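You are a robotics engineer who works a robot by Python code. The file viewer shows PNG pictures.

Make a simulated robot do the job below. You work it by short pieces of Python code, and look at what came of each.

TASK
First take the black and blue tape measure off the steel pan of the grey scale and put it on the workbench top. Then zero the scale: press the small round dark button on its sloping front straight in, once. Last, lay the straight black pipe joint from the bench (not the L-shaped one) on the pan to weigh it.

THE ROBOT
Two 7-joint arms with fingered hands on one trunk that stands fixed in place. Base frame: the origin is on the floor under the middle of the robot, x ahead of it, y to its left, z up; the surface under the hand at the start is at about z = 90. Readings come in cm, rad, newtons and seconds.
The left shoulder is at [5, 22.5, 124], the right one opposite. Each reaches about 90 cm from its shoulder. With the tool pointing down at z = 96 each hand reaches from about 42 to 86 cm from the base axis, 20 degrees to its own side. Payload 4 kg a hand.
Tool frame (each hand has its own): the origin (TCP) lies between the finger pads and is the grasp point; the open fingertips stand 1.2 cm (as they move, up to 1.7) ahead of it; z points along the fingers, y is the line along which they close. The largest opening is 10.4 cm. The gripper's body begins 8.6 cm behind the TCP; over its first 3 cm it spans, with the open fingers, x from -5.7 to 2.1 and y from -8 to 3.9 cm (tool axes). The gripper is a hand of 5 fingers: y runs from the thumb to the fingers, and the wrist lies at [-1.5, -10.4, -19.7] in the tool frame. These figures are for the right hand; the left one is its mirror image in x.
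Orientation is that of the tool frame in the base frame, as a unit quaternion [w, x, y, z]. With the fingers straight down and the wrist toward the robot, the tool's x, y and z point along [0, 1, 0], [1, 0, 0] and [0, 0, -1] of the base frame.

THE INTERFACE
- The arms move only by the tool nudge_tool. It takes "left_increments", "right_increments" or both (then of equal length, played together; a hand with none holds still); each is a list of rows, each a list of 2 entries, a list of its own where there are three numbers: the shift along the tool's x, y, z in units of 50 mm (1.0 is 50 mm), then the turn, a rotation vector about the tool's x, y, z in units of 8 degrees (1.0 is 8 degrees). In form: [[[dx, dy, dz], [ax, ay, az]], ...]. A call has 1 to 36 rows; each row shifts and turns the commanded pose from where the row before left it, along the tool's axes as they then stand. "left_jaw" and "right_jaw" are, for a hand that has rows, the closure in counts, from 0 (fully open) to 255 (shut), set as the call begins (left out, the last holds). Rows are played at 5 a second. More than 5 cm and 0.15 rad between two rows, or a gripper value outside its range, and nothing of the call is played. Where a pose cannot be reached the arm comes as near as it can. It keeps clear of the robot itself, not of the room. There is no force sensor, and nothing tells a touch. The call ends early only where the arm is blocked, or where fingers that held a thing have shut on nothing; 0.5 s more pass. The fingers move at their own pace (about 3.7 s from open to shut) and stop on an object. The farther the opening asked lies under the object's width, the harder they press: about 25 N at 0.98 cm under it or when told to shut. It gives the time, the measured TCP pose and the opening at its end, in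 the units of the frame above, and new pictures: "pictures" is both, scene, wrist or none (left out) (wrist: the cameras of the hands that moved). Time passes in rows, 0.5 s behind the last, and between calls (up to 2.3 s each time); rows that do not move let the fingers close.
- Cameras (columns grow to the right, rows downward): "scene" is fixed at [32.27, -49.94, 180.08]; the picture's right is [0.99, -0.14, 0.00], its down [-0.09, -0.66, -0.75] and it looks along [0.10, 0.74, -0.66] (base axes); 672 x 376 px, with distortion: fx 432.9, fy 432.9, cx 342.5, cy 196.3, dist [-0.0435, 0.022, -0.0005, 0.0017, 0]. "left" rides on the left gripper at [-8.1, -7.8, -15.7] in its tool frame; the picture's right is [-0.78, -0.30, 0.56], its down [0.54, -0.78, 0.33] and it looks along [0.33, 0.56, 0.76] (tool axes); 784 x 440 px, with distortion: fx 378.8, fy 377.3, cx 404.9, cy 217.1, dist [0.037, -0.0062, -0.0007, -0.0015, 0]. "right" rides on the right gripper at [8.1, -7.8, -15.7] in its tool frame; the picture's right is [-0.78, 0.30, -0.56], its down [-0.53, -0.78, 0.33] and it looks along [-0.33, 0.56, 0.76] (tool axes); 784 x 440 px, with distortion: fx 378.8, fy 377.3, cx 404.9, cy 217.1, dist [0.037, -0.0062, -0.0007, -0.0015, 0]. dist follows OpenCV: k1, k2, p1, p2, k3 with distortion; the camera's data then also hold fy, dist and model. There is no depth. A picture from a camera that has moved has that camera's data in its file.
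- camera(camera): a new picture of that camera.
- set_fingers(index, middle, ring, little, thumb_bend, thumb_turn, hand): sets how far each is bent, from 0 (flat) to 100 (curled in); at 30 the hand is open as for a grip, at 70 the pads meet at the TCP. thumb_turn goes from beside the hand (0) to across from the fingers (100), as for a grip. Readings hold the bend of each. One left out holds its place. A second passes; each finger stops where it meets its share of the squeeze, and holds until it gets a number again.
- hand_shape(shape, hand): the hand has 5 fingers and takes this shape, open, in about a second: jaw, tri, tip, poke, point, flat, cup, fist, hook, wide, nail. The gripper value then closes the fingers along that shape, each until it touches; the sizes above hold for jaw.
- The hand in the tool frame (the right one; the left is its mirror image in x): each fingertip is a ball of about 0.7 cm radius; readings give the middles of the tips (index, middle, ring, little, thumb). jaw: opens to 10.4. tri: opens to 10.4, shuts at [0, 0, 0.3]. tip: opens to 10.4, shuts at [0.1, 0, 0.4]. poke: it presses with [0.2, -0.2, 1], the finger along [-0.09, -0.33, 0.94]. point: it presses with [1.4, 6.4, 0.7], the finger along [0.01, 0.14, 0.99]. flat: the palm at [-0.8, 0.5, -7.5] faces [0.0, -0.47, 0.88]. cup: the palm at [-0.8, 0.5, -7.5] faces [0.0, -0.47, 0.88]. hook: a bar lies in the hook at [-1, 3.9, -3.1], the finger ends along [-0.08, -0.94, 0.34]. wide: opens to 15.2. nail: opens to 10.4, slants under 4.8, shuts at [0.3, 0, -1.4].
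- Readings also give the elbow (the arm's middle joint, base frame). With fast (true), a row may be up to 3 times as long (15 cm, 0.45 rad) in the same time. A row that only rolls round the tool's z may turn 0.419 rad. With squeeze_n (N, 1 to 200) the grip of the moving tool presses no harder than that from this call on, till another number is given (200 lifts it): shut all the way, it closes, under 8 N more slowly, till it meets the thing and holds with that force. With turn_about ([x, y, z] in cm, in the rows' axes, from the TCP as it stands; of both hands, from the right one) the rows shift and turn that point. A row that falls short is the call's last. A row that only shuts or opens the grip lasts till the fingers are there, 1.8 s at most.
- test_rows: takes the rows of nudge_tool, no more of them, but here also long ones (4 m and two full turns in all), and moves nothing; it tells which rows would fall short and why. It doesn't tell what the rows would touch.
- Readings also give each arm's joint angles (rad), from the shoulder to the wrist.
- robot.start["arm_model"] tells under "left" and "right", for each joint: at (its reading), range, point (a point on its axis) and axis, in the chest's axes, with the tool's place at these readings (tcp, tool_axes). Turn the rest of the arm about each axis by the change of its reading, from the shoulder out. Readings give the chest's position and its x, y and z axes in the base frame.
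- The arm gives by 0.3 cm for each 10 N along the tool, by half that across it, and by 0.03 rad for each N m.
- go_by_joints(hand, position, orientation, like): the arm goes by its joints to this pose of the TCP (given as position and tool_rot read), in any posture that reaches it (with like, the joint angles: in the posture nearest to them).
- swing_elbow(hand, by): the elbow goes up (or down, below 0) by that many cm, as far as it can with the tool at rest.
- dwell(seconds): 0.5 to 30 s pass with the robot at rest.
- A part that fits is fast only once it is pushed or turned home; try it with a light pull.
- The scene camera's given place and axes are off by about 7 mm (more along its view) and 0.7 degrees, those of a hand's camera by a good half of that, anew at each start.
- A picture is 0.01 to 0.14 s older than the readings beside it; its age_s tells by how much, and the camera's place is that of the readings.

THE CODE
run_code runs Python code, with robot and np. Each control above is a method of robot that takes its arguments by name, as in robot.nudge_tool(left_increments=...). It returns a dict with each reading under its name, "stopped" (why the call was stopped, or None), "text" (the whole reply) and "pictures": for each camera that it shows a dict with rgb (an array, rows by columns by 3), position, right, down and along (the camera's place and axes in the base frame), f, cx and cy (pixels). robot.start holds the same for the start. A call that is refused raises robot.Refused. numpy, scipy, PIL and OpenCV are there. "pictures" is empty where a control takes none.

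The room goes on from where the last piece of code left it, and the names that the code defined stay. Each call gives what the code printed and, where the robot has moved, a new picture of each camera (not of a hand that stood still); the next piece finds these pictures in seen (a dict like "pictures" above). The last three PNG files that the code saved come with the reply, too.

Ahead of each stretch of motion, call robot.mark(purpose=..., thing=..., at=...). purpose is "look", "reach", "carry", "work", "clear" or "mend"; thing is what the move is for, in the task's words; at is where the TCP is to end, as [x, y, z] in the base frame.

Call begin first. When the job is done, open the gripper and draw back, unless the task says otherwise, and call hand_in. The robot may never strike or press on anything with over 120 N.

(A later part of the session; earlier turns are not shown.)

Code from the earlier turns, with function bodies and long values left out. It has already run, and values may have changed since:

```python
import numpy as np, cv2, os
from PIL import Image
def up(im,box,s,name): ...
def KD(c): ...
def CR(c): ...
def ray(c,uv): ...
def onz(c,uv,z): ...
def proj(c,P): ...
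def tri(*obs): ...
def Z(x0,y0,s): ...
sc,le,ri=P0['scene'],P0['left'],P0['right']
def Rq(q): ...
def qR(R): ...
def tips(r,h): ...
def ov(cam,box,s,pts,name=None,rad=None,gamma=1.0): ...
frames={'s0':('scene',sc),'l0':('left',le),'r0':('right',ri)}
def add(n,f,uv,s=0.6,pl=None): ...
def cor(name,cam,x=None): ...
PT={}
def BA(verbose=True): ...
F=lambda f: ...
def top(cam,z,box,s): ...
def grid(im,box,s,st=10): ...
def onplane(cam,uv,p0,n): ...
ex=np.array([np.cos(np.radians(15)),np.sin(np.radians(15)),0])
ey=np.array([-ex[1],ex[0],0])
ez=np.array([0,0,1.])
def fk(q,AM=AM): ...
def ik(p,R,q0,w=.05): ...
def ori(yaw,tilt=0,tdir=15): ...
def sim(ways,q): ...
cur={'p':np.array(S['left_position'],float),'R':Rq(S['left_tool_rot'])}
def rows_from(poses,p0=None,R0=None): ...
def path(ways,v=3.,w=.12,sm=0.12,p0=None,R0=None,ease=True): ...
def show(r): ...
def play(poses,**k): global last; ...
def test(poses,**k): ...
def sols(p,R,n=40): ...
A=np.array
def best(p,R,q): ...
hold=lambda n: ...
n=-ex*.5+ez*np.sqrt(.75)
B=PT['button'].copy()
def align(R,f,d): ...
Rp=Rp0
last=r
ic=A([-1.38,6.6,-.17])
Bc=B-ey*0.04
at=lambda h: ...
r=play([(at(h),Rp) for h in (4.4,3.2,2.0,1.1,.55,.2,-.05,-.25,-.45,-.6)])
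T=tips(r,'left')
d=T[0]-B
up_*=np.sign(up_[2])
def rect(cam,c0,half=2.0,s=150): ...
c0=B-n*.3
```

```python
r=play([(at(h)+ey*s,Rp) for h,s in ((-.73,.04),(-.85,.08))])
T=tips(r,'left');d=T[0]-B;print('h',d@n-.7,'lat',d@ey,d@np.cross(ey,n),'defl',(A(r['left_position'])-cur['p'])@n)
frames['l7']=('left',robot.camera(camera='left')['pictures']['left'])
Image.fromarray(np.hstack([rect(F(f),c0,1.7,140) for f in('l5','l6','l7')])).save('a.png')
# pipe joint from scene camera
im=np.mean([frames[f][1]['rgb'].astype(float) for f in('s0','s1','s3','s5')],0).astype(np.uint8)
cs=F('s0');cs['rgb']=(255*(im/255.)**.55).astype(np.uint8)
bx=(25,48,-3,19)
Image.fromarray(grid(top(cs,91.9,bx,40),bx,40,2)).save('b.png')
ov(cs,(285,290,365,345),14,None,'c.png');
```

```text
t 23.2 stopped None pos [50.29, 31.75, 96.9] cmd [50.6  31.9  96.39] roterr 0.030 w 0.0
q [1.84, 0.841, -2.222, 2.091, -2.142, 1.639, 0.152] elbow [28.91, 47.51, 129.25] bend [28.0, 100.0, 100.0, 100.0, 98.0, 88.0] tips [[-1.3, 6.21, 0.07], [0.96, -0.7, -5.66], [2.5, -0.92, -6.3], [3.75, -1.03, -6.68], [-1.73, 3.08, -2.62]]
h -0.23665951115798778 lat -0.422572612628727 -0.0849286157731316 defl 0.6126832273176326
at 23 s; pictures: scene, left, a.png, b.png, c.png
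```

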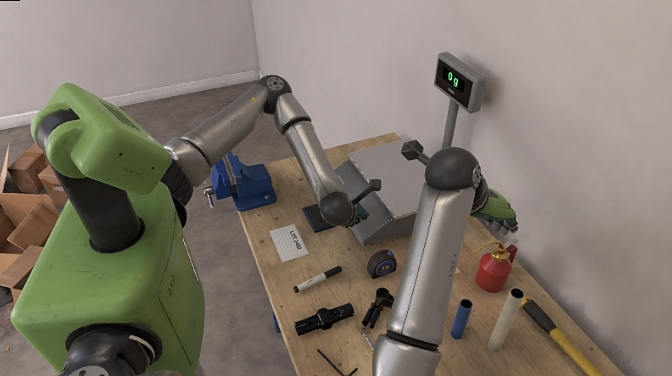

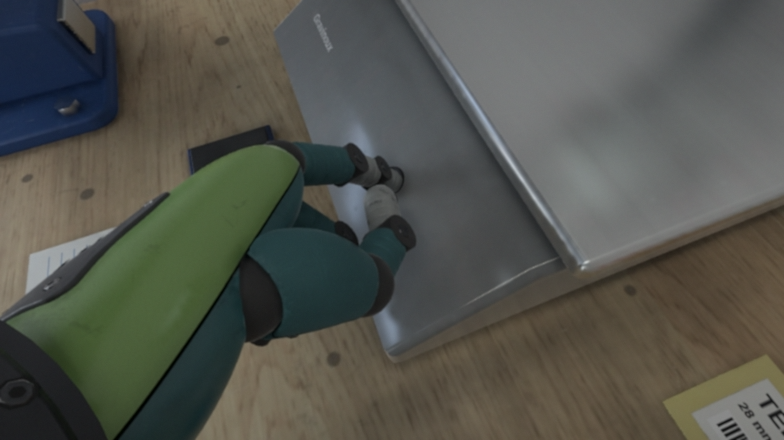

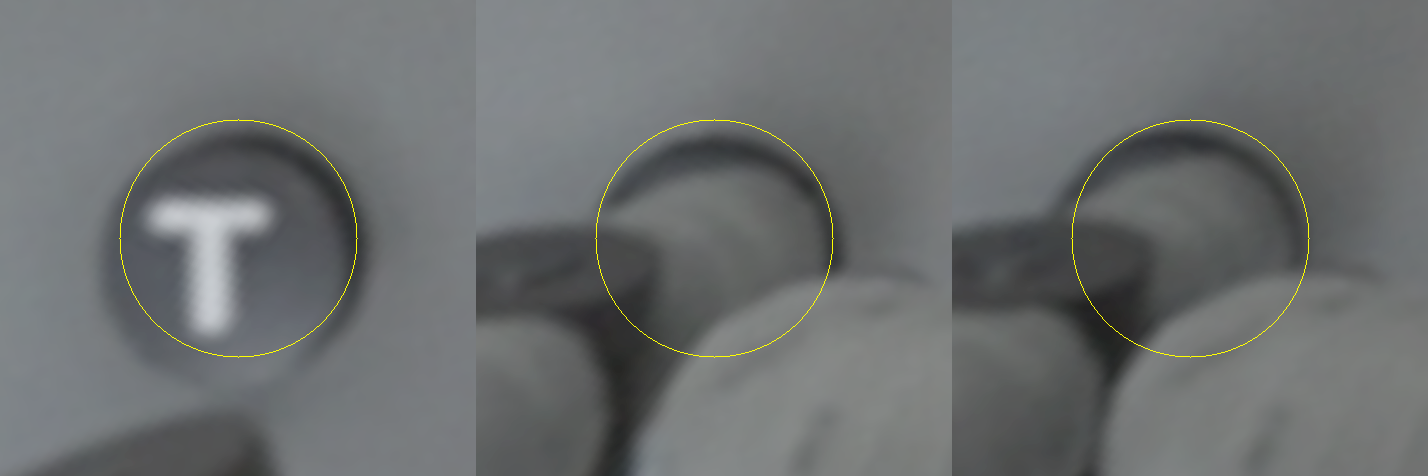

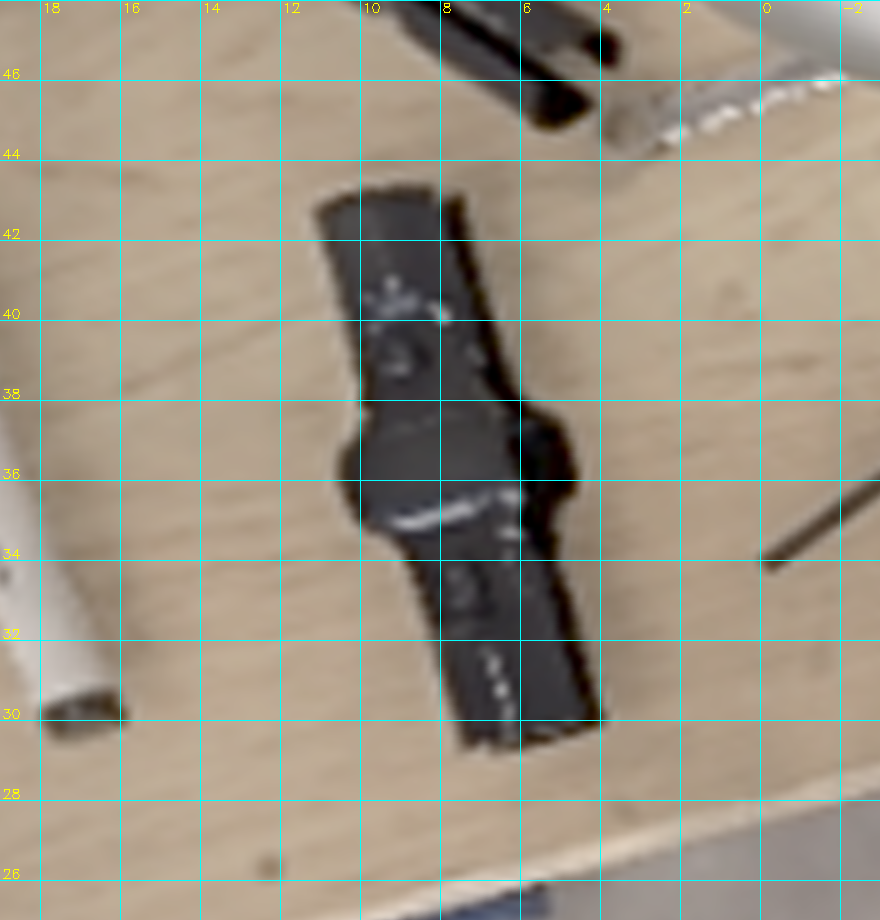

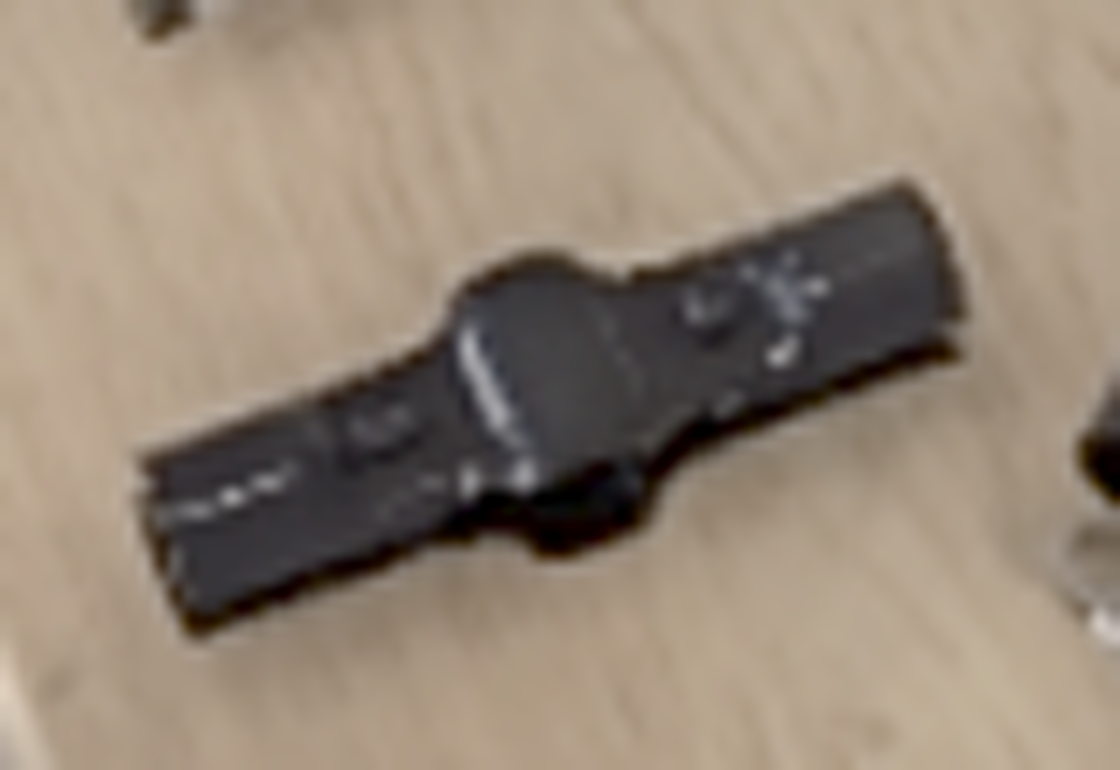

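```python
J=A([36.3,7.6,91.8]);Rj=ori(105,8,15)
preJ=J-Rj[:,2]*9
ps1=[(at(h),Rp) for h in (-.2,1.0)]
ps=ps1+path([(at(5),Rp),(preJ,Rj)],v=2.8,p0=ps1[-1][0],R0=Rp)[1:]
print(A([p for p,_ in ps]))
t=robot.test_rows(left_increments=rows_from(ps+[(J,Rj)]));print(t['text'])
if 'every row is in reach' in t['text']:
    robot.mark(purpose='reach',thing='straight black pipe joint',at=J.tolist())
    r=play(ps)
    r=robot.hand_shape(shape='tri',hand='left');last=r;show(r)
```

```text
[[ 50.31  31.74  96.95]
 [ 49.73  31.58  97.99]
 [ 48.48  31.07 100.01]
 [ 47.25  29.81 101.15]
 [ 46.03  27.75 101.34]
 [ 44.82  25.48 101.28]
 [ 43.6   23.21 101.21]
 [ 42.38  20.93 101.14]
 [ 41.17  18.66 101.07]
 [ 39.95  16.38 101.  ]
 [ 38.74  14.1  100.93]
 [ 37.52  11.83 100.85]
 [ 36.31   9.55 100.78]
 [ 35.49   8.03 100.74]
 [ 35.09   7.28 100.71]]
every row is in reach
left fingertips at the last pose, as now bent (base frame): [[36.0, 14.0, 91.9], [34.7, 6.5, 97.3], [33.3, 5.9, 97.7], [32.1, 5.5, 97.9], [36.7, 10.9, 94.7]]
t 26.6 stopped None pos [34.95, 7.27, 100.62] cmd [ 35.09   7.28 100.71] roterr 0.006 w 9.6
q [1.908, 0.134, -1.993, 2.033, -1.227, 1.73, 0.501] elbow [38.27, 25.44, 134.94] bend [29.0, 100.0, 100.0, 100.0, 98.0, 88.0] tips [[-1.42, 6.19, 0.03], [0.96, -0.7, -5.66], [2.5, -0.92, -6.3], [3.75, -1.03, -6.68], [-1.73, 3.08, -2.62]]
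t 27.5 stopped None pos [34.97, 7.29, 100.62] cmd [ 35.09   7.28 100.71] roterr 0.004 w 9.84
q [1.908, 0.136, -1.991, 2.035, -1.229, 1.73, 0.501] elbow [38.27, 25.44, 134.94] bend [30.0, 33.0, 96.0, 97.0, 32.0, 96.0] tips [[-0.91, 5.91, 0.22], [0.92, 5.58, 0.37], [2.51, -0.83, -5.73], [3.73, -0.91, -6.28], [-0.11, -5.61, 0.28]]
at 28 s; pictures: scene, left
```

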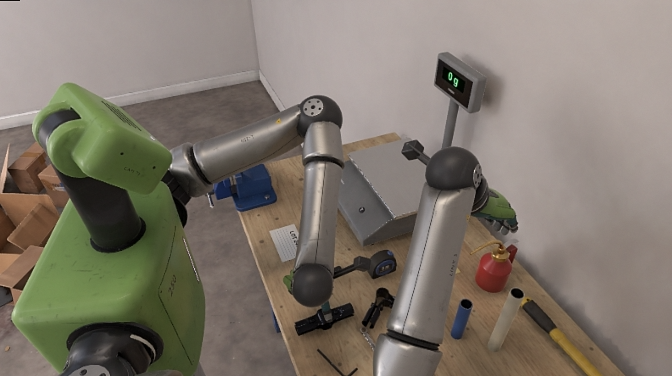

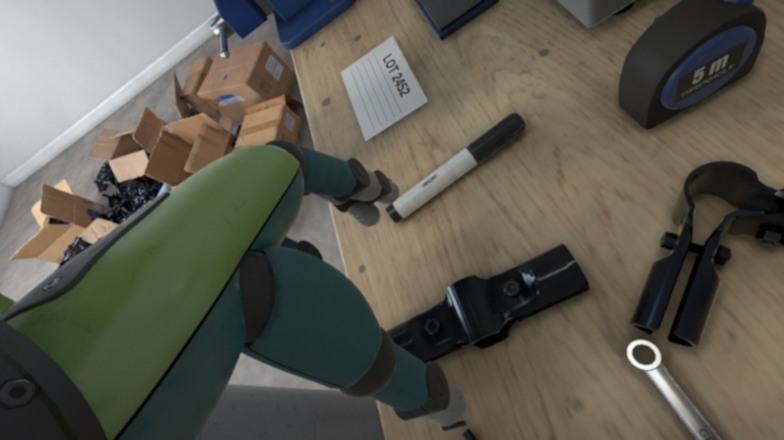

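```python
frames['l8']=('left',seen['left']);frames['s8']=('scene',seen['scene'])
ov(F('l8'),(370,220,610,400),5,A([J,J+ex*6.95,J+ez*1.7]),'a.png',gamma=.5)
bx=(28,46,0,16);cl=F('l8');cl['rgb']=(255*(cl['rgb']/255.)**.5).astype(np.uint8)
Image.fromarray(grid(top(cl,91.8,bx,50),bx,50,2)).save('b.png')
print(proj(F('l8'),[PT[k] for k in('lot1','lot2','lot3','lot4','knot1')]))
```

```text
[[392.82  36.04]
 [428.12 101.21]
 [365.85 141.19]
 [340.46  72.42]
 [543.43  51.43]]
at 28 s; pictures: a.png, b.png
```

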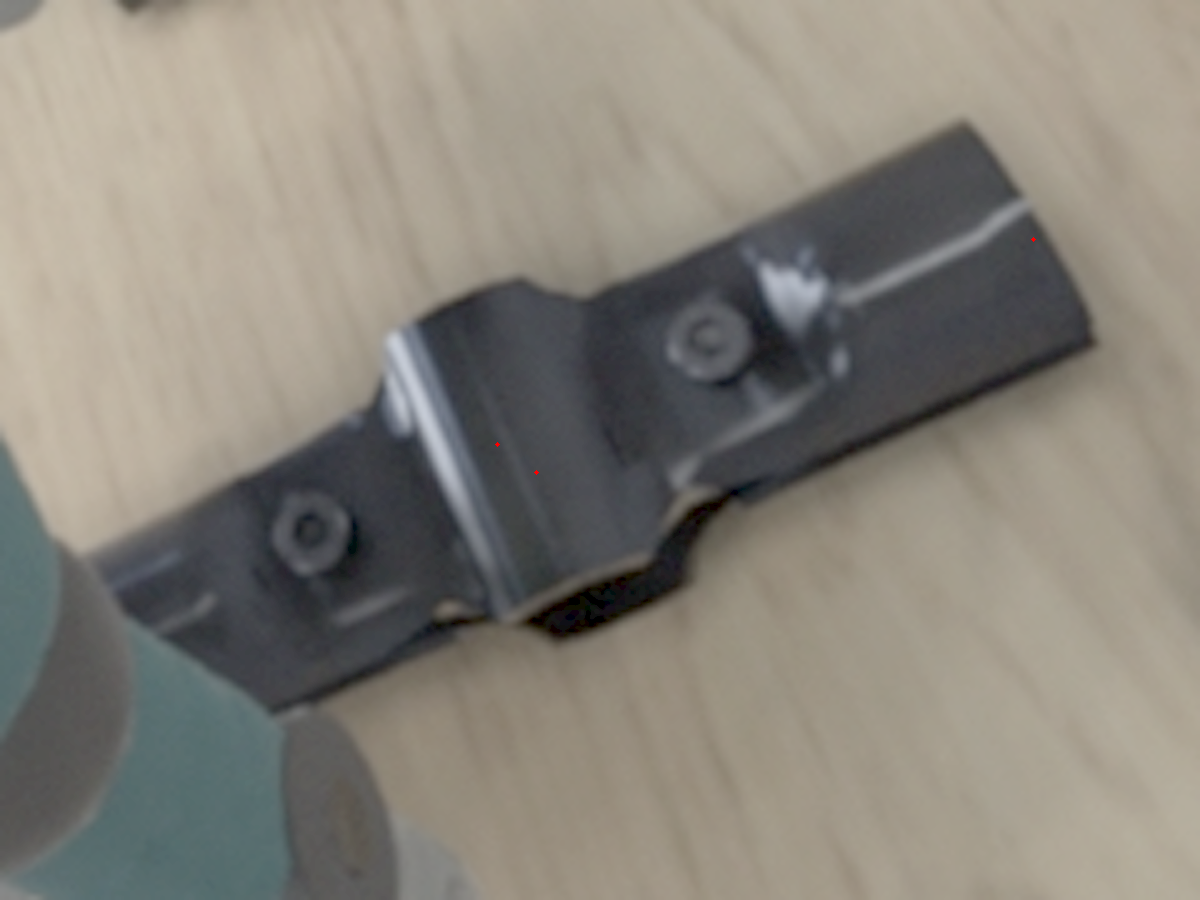

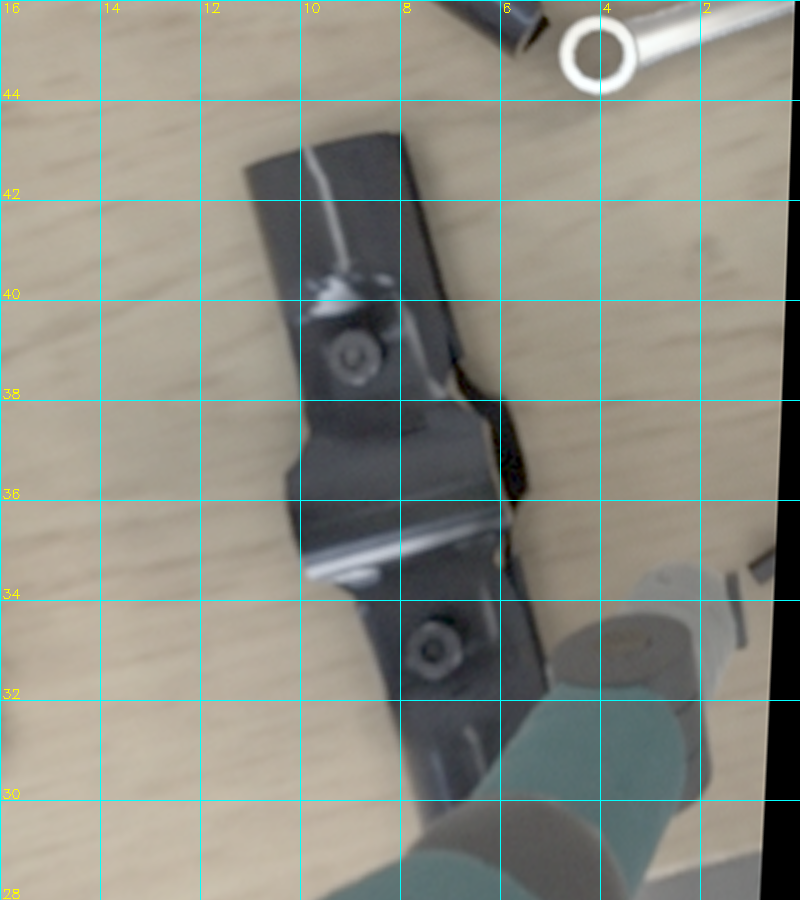

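```python
z=Z(370,220,5);zs=Z(285,290,14)
b1,e1=tri((F('l8'),z(708,341)),(F('s0'),zs(712,305)));b2,e2=tri((F('l8'),z(311,533)),(F('s0'),zs(378,425)))
m=(b1+b2)/2;print(b1,e1,b2,e2,m,np.degrees(np.arctan2(*(b1-b2)[1::-1])))
assert np.linalg.norm(m[:2]-J[:2])<.7
J=A([m[0],m[1],92.05])
robot.mark(purpose='reach',thing='straight black pipe joint',at=J.tolist())
r=play(path([(J,Rj)],v=1.8),left_jaw=85)
r=play(hold(1),left_jaw=255,squeeze_n=18)
```

```text
[39.02  8.63 92.61] [0.04 0.04] [33.27  7.15 92.46] [0.01 0.01] [36.15  7.89 92.53] 14.512924658296871
t 29.3 stopped None pos [36.14, 8.02, 91.97] cmd [36.15  7.89 92.05] roterr 0.006 w 6.97
q [1.749, 0.099, -2.131, 1.957, -1.405, 1.634, 0.504] elbow [39.8, 24.29, 129.25] bend [43.0, 43.0, 95.0, 96.0, 44.0, 99.0] tips [[-0.86, 4.23, 0.46], [0.89, 4.18, 0.35], [2.5, -0.68, -5.45], [3.59, -0.82, -6.17], [0.02, -4.18, 0.27]]
t 31.6 stopped None pos [36.12, 8.04, 92.01] cmd [36.15  7.89 92.05] roterr 0.006 w 3.28
q [1.749, 0.101, -2.131, 1.957, -1.405, 1.634, 0.504] elbow [39.68, 24.53, 129.13] bend [58.0, 59.0, 99.0, 100.0, 55.0, 100.0] tips [[-0.87, 2.1, 0.38], [0.91, 2.21, 0.32], [2.49, -0.68, -6.08], [3.63, -0.71, -6.68], [0.0, -2.73, 0.36]]
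at 32 s; pictures: scene, left
```

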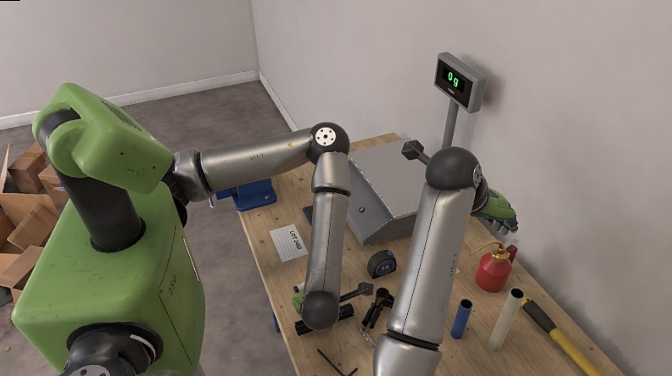

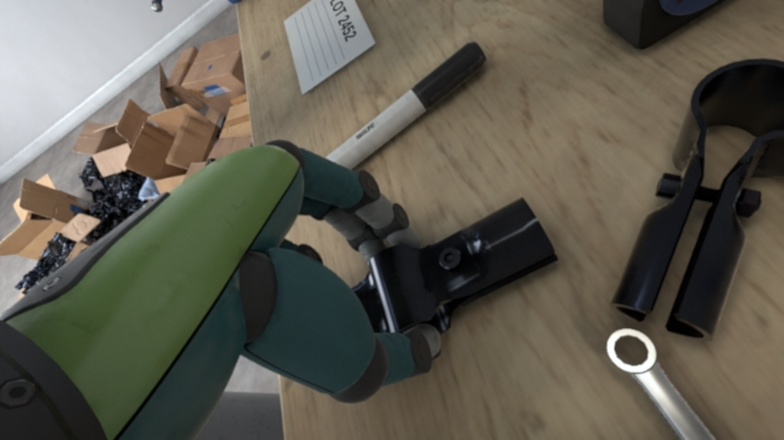

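```python
frames['l9']=('left',seen['left'])
Rq2=ori(75,8,-15);dest=A([64.6,47.5,102.4])
robot.mark(purpose='carry',thing='straight black pipe joint',at=dest.tolist())
r=play([(J+ez*h,Rj) for h in (.5,1.5,3,4.5,5.5)])
ps=path([(A([40,14,105.5]),ori(102,8,12)),(dest+[-.5,-.8,4.6],Rq2),(dest+[0,0,2],Rq2)],v=2.6);test(ps+[(dest,Rq2),(dest+[-2,0,8],Rq2)]);print(A([p for p,_ in ps]))
```

```text
t 33.0 stopped None pos [36.04, 7.79, 97.61] cmd [36.15  7.89 97.55] roterr 0.006 w 3.22
q [1.857, 0.131, -2.053, 2.009, -1.299, 1.689, 0.489] elbow [38.66, 25.24, 132.95] bend [58.0, 59.0, 100.0, 100.0, 55.0, 100.0] tips [[-0.87, 2.1, 0.38], [0.91, 2.21, 0.32], [2.55, -0.38, -6.65], [3.69, -0.63, -7.01], [0.0, -2.73, 0.36]]
25 every row is in reach
left fingertips at the last pose, as now bent (base frame): [[64.1, 49.4, 110.1], [62.3, 49.8, 109.8], [59.1, 48.0, 116.5], [57.9, 48.1, 116.8], [61.9, 44.9, 110.1]]
[[ 36.45   8.37  98.18]
 [ 37.07   9.36  99.46]
 [ 38.    10.83 101.36]
 [ 38.96  12.33 103.16]
 [ 40.04  13.96 104.59]
 [ 41.35  15.8  105.37]
 [ 42.81  17.81 105.65]
 [ 44.33  19.88 105.77]
 [ 45.86  21.96 105.86]
 [ 47.39  24.03 105.96]
 [ 48.92  26.1  106.06]
 [ 50.45  28.18 106.15]
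 [ 51.98  30.25 106.25]
 [ 53.51  32.33 106.34]
 [ 55.04  34.4  106.44]
 [ 56.57  36.48 106.53]
 [ 58.09  38.55 106.63]
 [ 59.62  40.63 106.72]
 [ 61.14  42.69 106.79]
 [ 62.58  44.65 106.67]
 [ 63.75  46.28 105.92]
 [ 64.34  47.12 104.95]
 [ 64.6   47.5  104.4 ]]
at 33 s; pictures: scene, left
```

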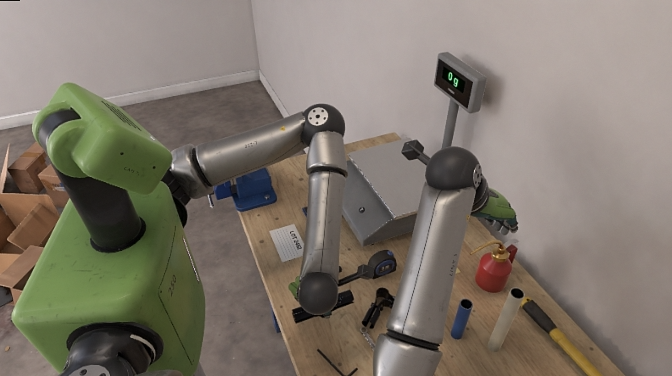

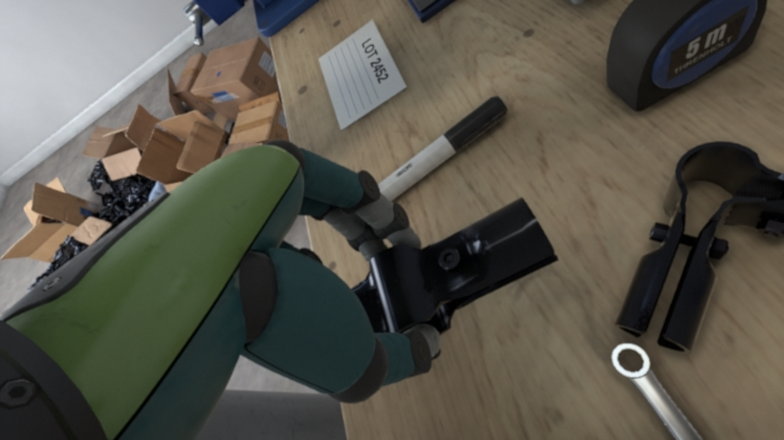

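```python
ps=path([(A([40,14,105.5]),ori(102,8,12)),(dest+[-.5,-.8,4.6],Rq2),(dest+[0,0,1.5],Rq2)],v=2.6)+[(dest+ez*h,Rq2) for h in (.95,.5,.2,-.03)]
r=play(ps)
ov(robot.camera(camera='scene')['pictures']['scene'],(320,40,500,230),5,None,'a.png');
```

```text
t 38.8 stopped None pos [64.56, 47.46, 102.56] cmd [ 64.6   47.5  102.37] roterr 0.002 w 3.21
q [1.885, 0.895, -2.14, 1.374, -1.988, 1.319, -1.22] elbow [27.37, 48.53, 130.06] bend [59.0, 59.0, 100.0, 100.0, 55.0, 100.0] tips [[-0.87, 2.1, 0.38], [0.72, 2.2, 0.43], [2.55, -0.38, -6.65], [3.73, -0.49, -7.04], [-0.07, -2.75, 0.36]]
at 39 s; pictures: scene, left, a.png
```

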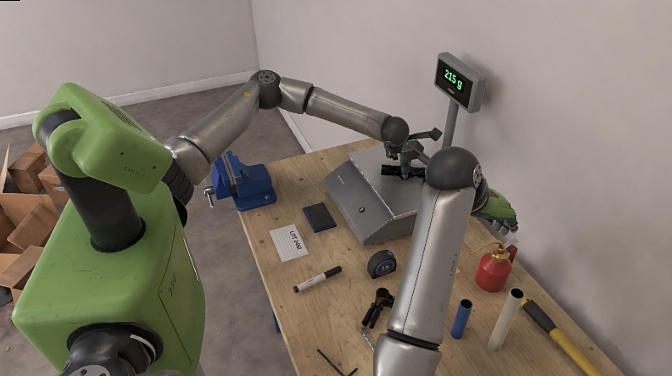

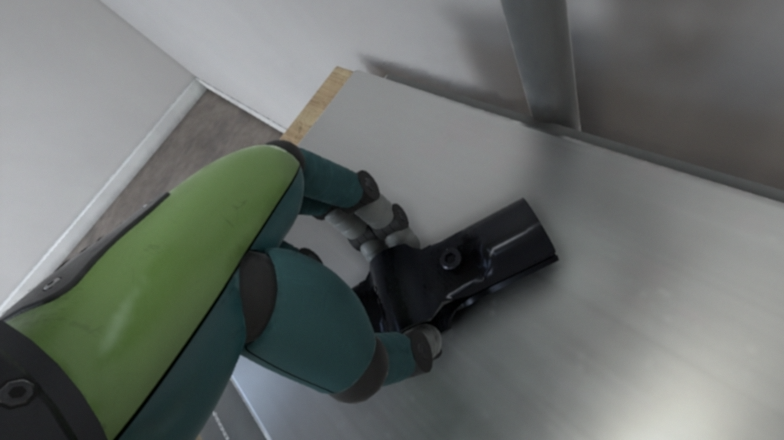

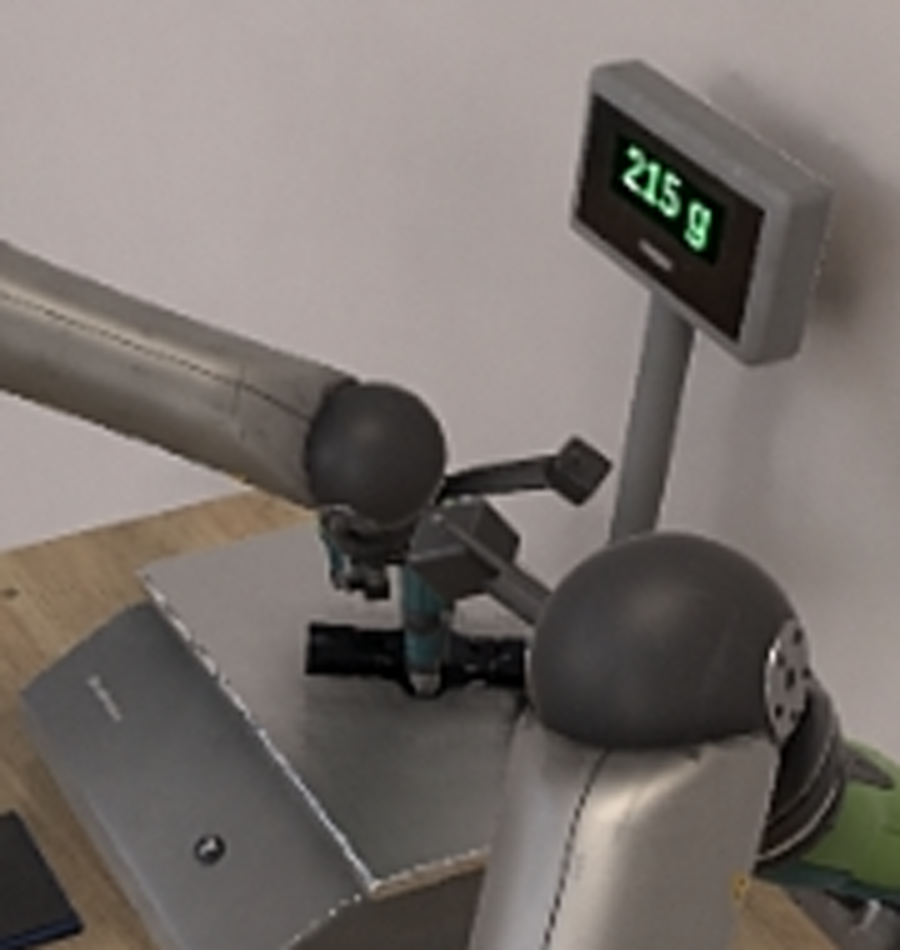

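```python
end=A([53,44,115.])
ps=path([(dest+[-1.2,0,6],Rq2),(end,Rq2)],v=2.5)
t=robot.test_rows(left_increments=rows_from(ps));print(t['text']);assert 'every row' in t['text']
robot.mark(purpose='clear',thing='straight black pipe joint',at=end.tolist())
r=play(hold(1),left_jaw=90)
r=play(ps,left_jaw=0)
ov(robot.camera(camera='scene')['pictures']['scene'],(200,40,600,376),3,None,'a.png');
d=np.abs(robot.camera(camera='scene')['pictures']['scene']['rgb'].astype(float)-sc['rgb']).mean(2)
Image.fromarray(cv2.resize(np.clip(d*4,0,255).astype(np.uint8),None,fx=2,fy=2)).save('b.png')
```

```text
every row is in reach
left fingertips at the last pose, as now bent (base frame): [[54.5, 45.9, 114.7], [52.9, 46.3, 114.4], [49.5, 44.5, 121.1], [48.4, 44.7, 121.4], [52.3, 41.3, 114.7]]
t 40.5 stopped None pos [64.59, 47.39, 102.37] cmd [ 64.6   47.5  102.37] roterr 0.004 w 6.82
q [1.881, 0.895, -2.142, 1.374, -1.99, 1.318, -1.216] elbow [27.37, 48.53, 130.06] bend [44.0, 45.0, 96.0, 97.0, 43.0, 99.0] tips [[-0.93, 4.02, 0.42], [0.82, 3.99, 0.32], [2.47, -0.58, -5.57], [3.56, -0.78, -6.23], [0.02, -4.13, 0.24]]
t 42.9 stopped None pos [52.89, 44.05, 114.92] cmd [ 53.  44. 115.] roterr 0.003 w 9.78
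q [2.225, 1.131, -2.087, 1.848, -1.943, 1.702, -1.187] elbow [18.81, 53.46, 133.23] bend [30.0, 30.0, 95.0, 96.0, 34.0, 97.0] tips [[-0.86, 5.76, 0.27], [0.87, 5.83, 0.38], [2.42, -0.67, -5.58], [3.56, -0.78, -6.23], [0.0, -5.99, 0.05]]
at 43 s; pictures: scene, left, a.png, b.png
```

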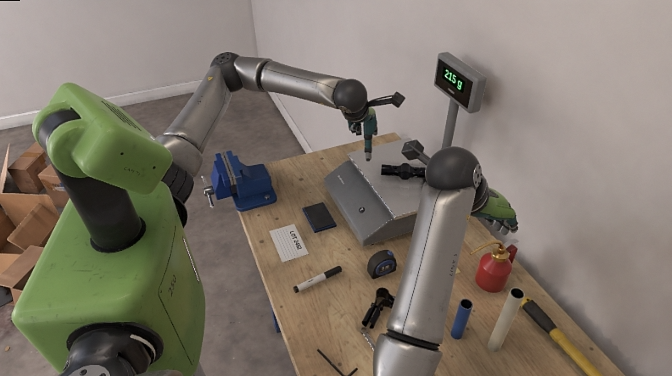

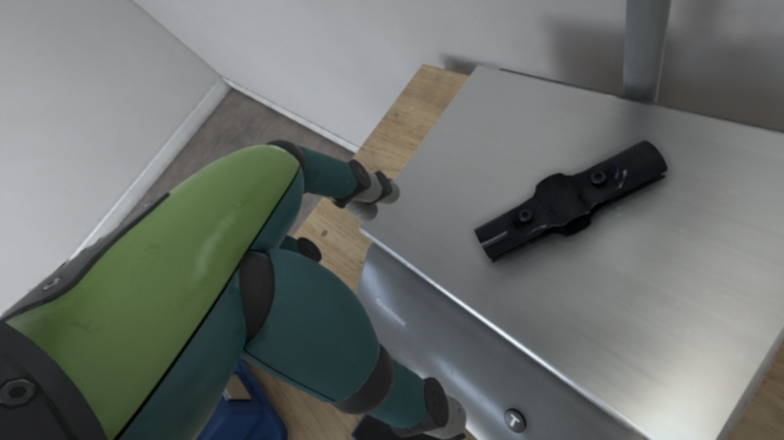

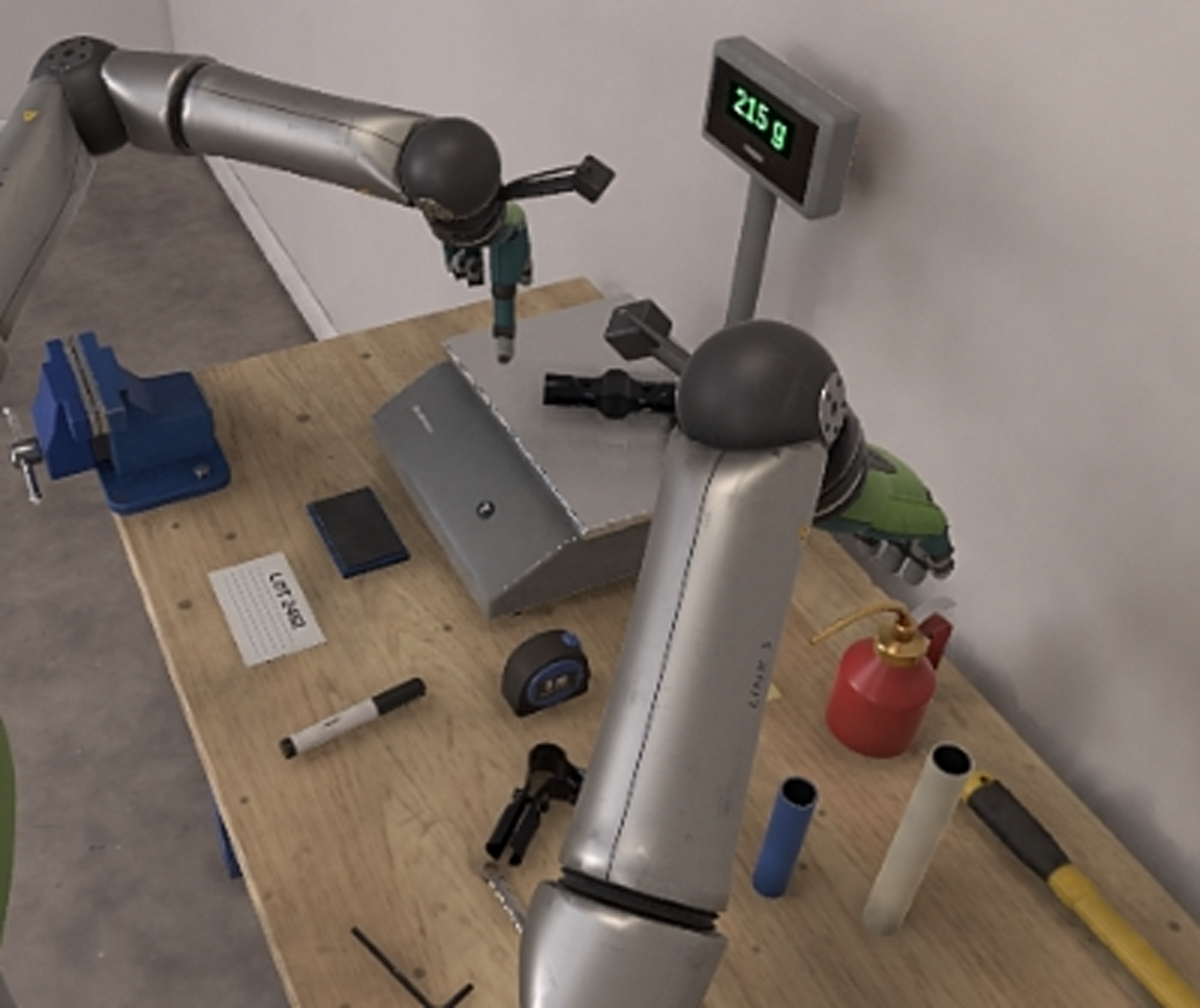

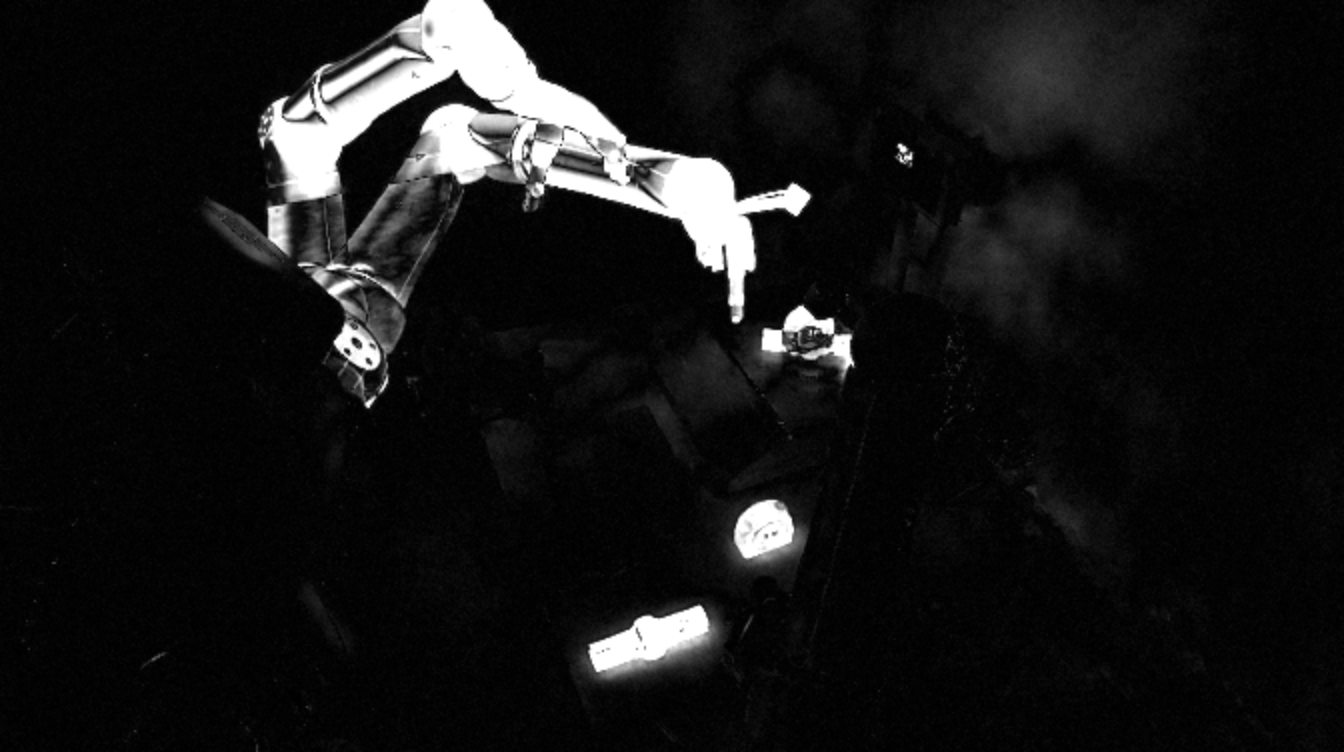

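Request:
hand_in()

```text
Handed in.
```

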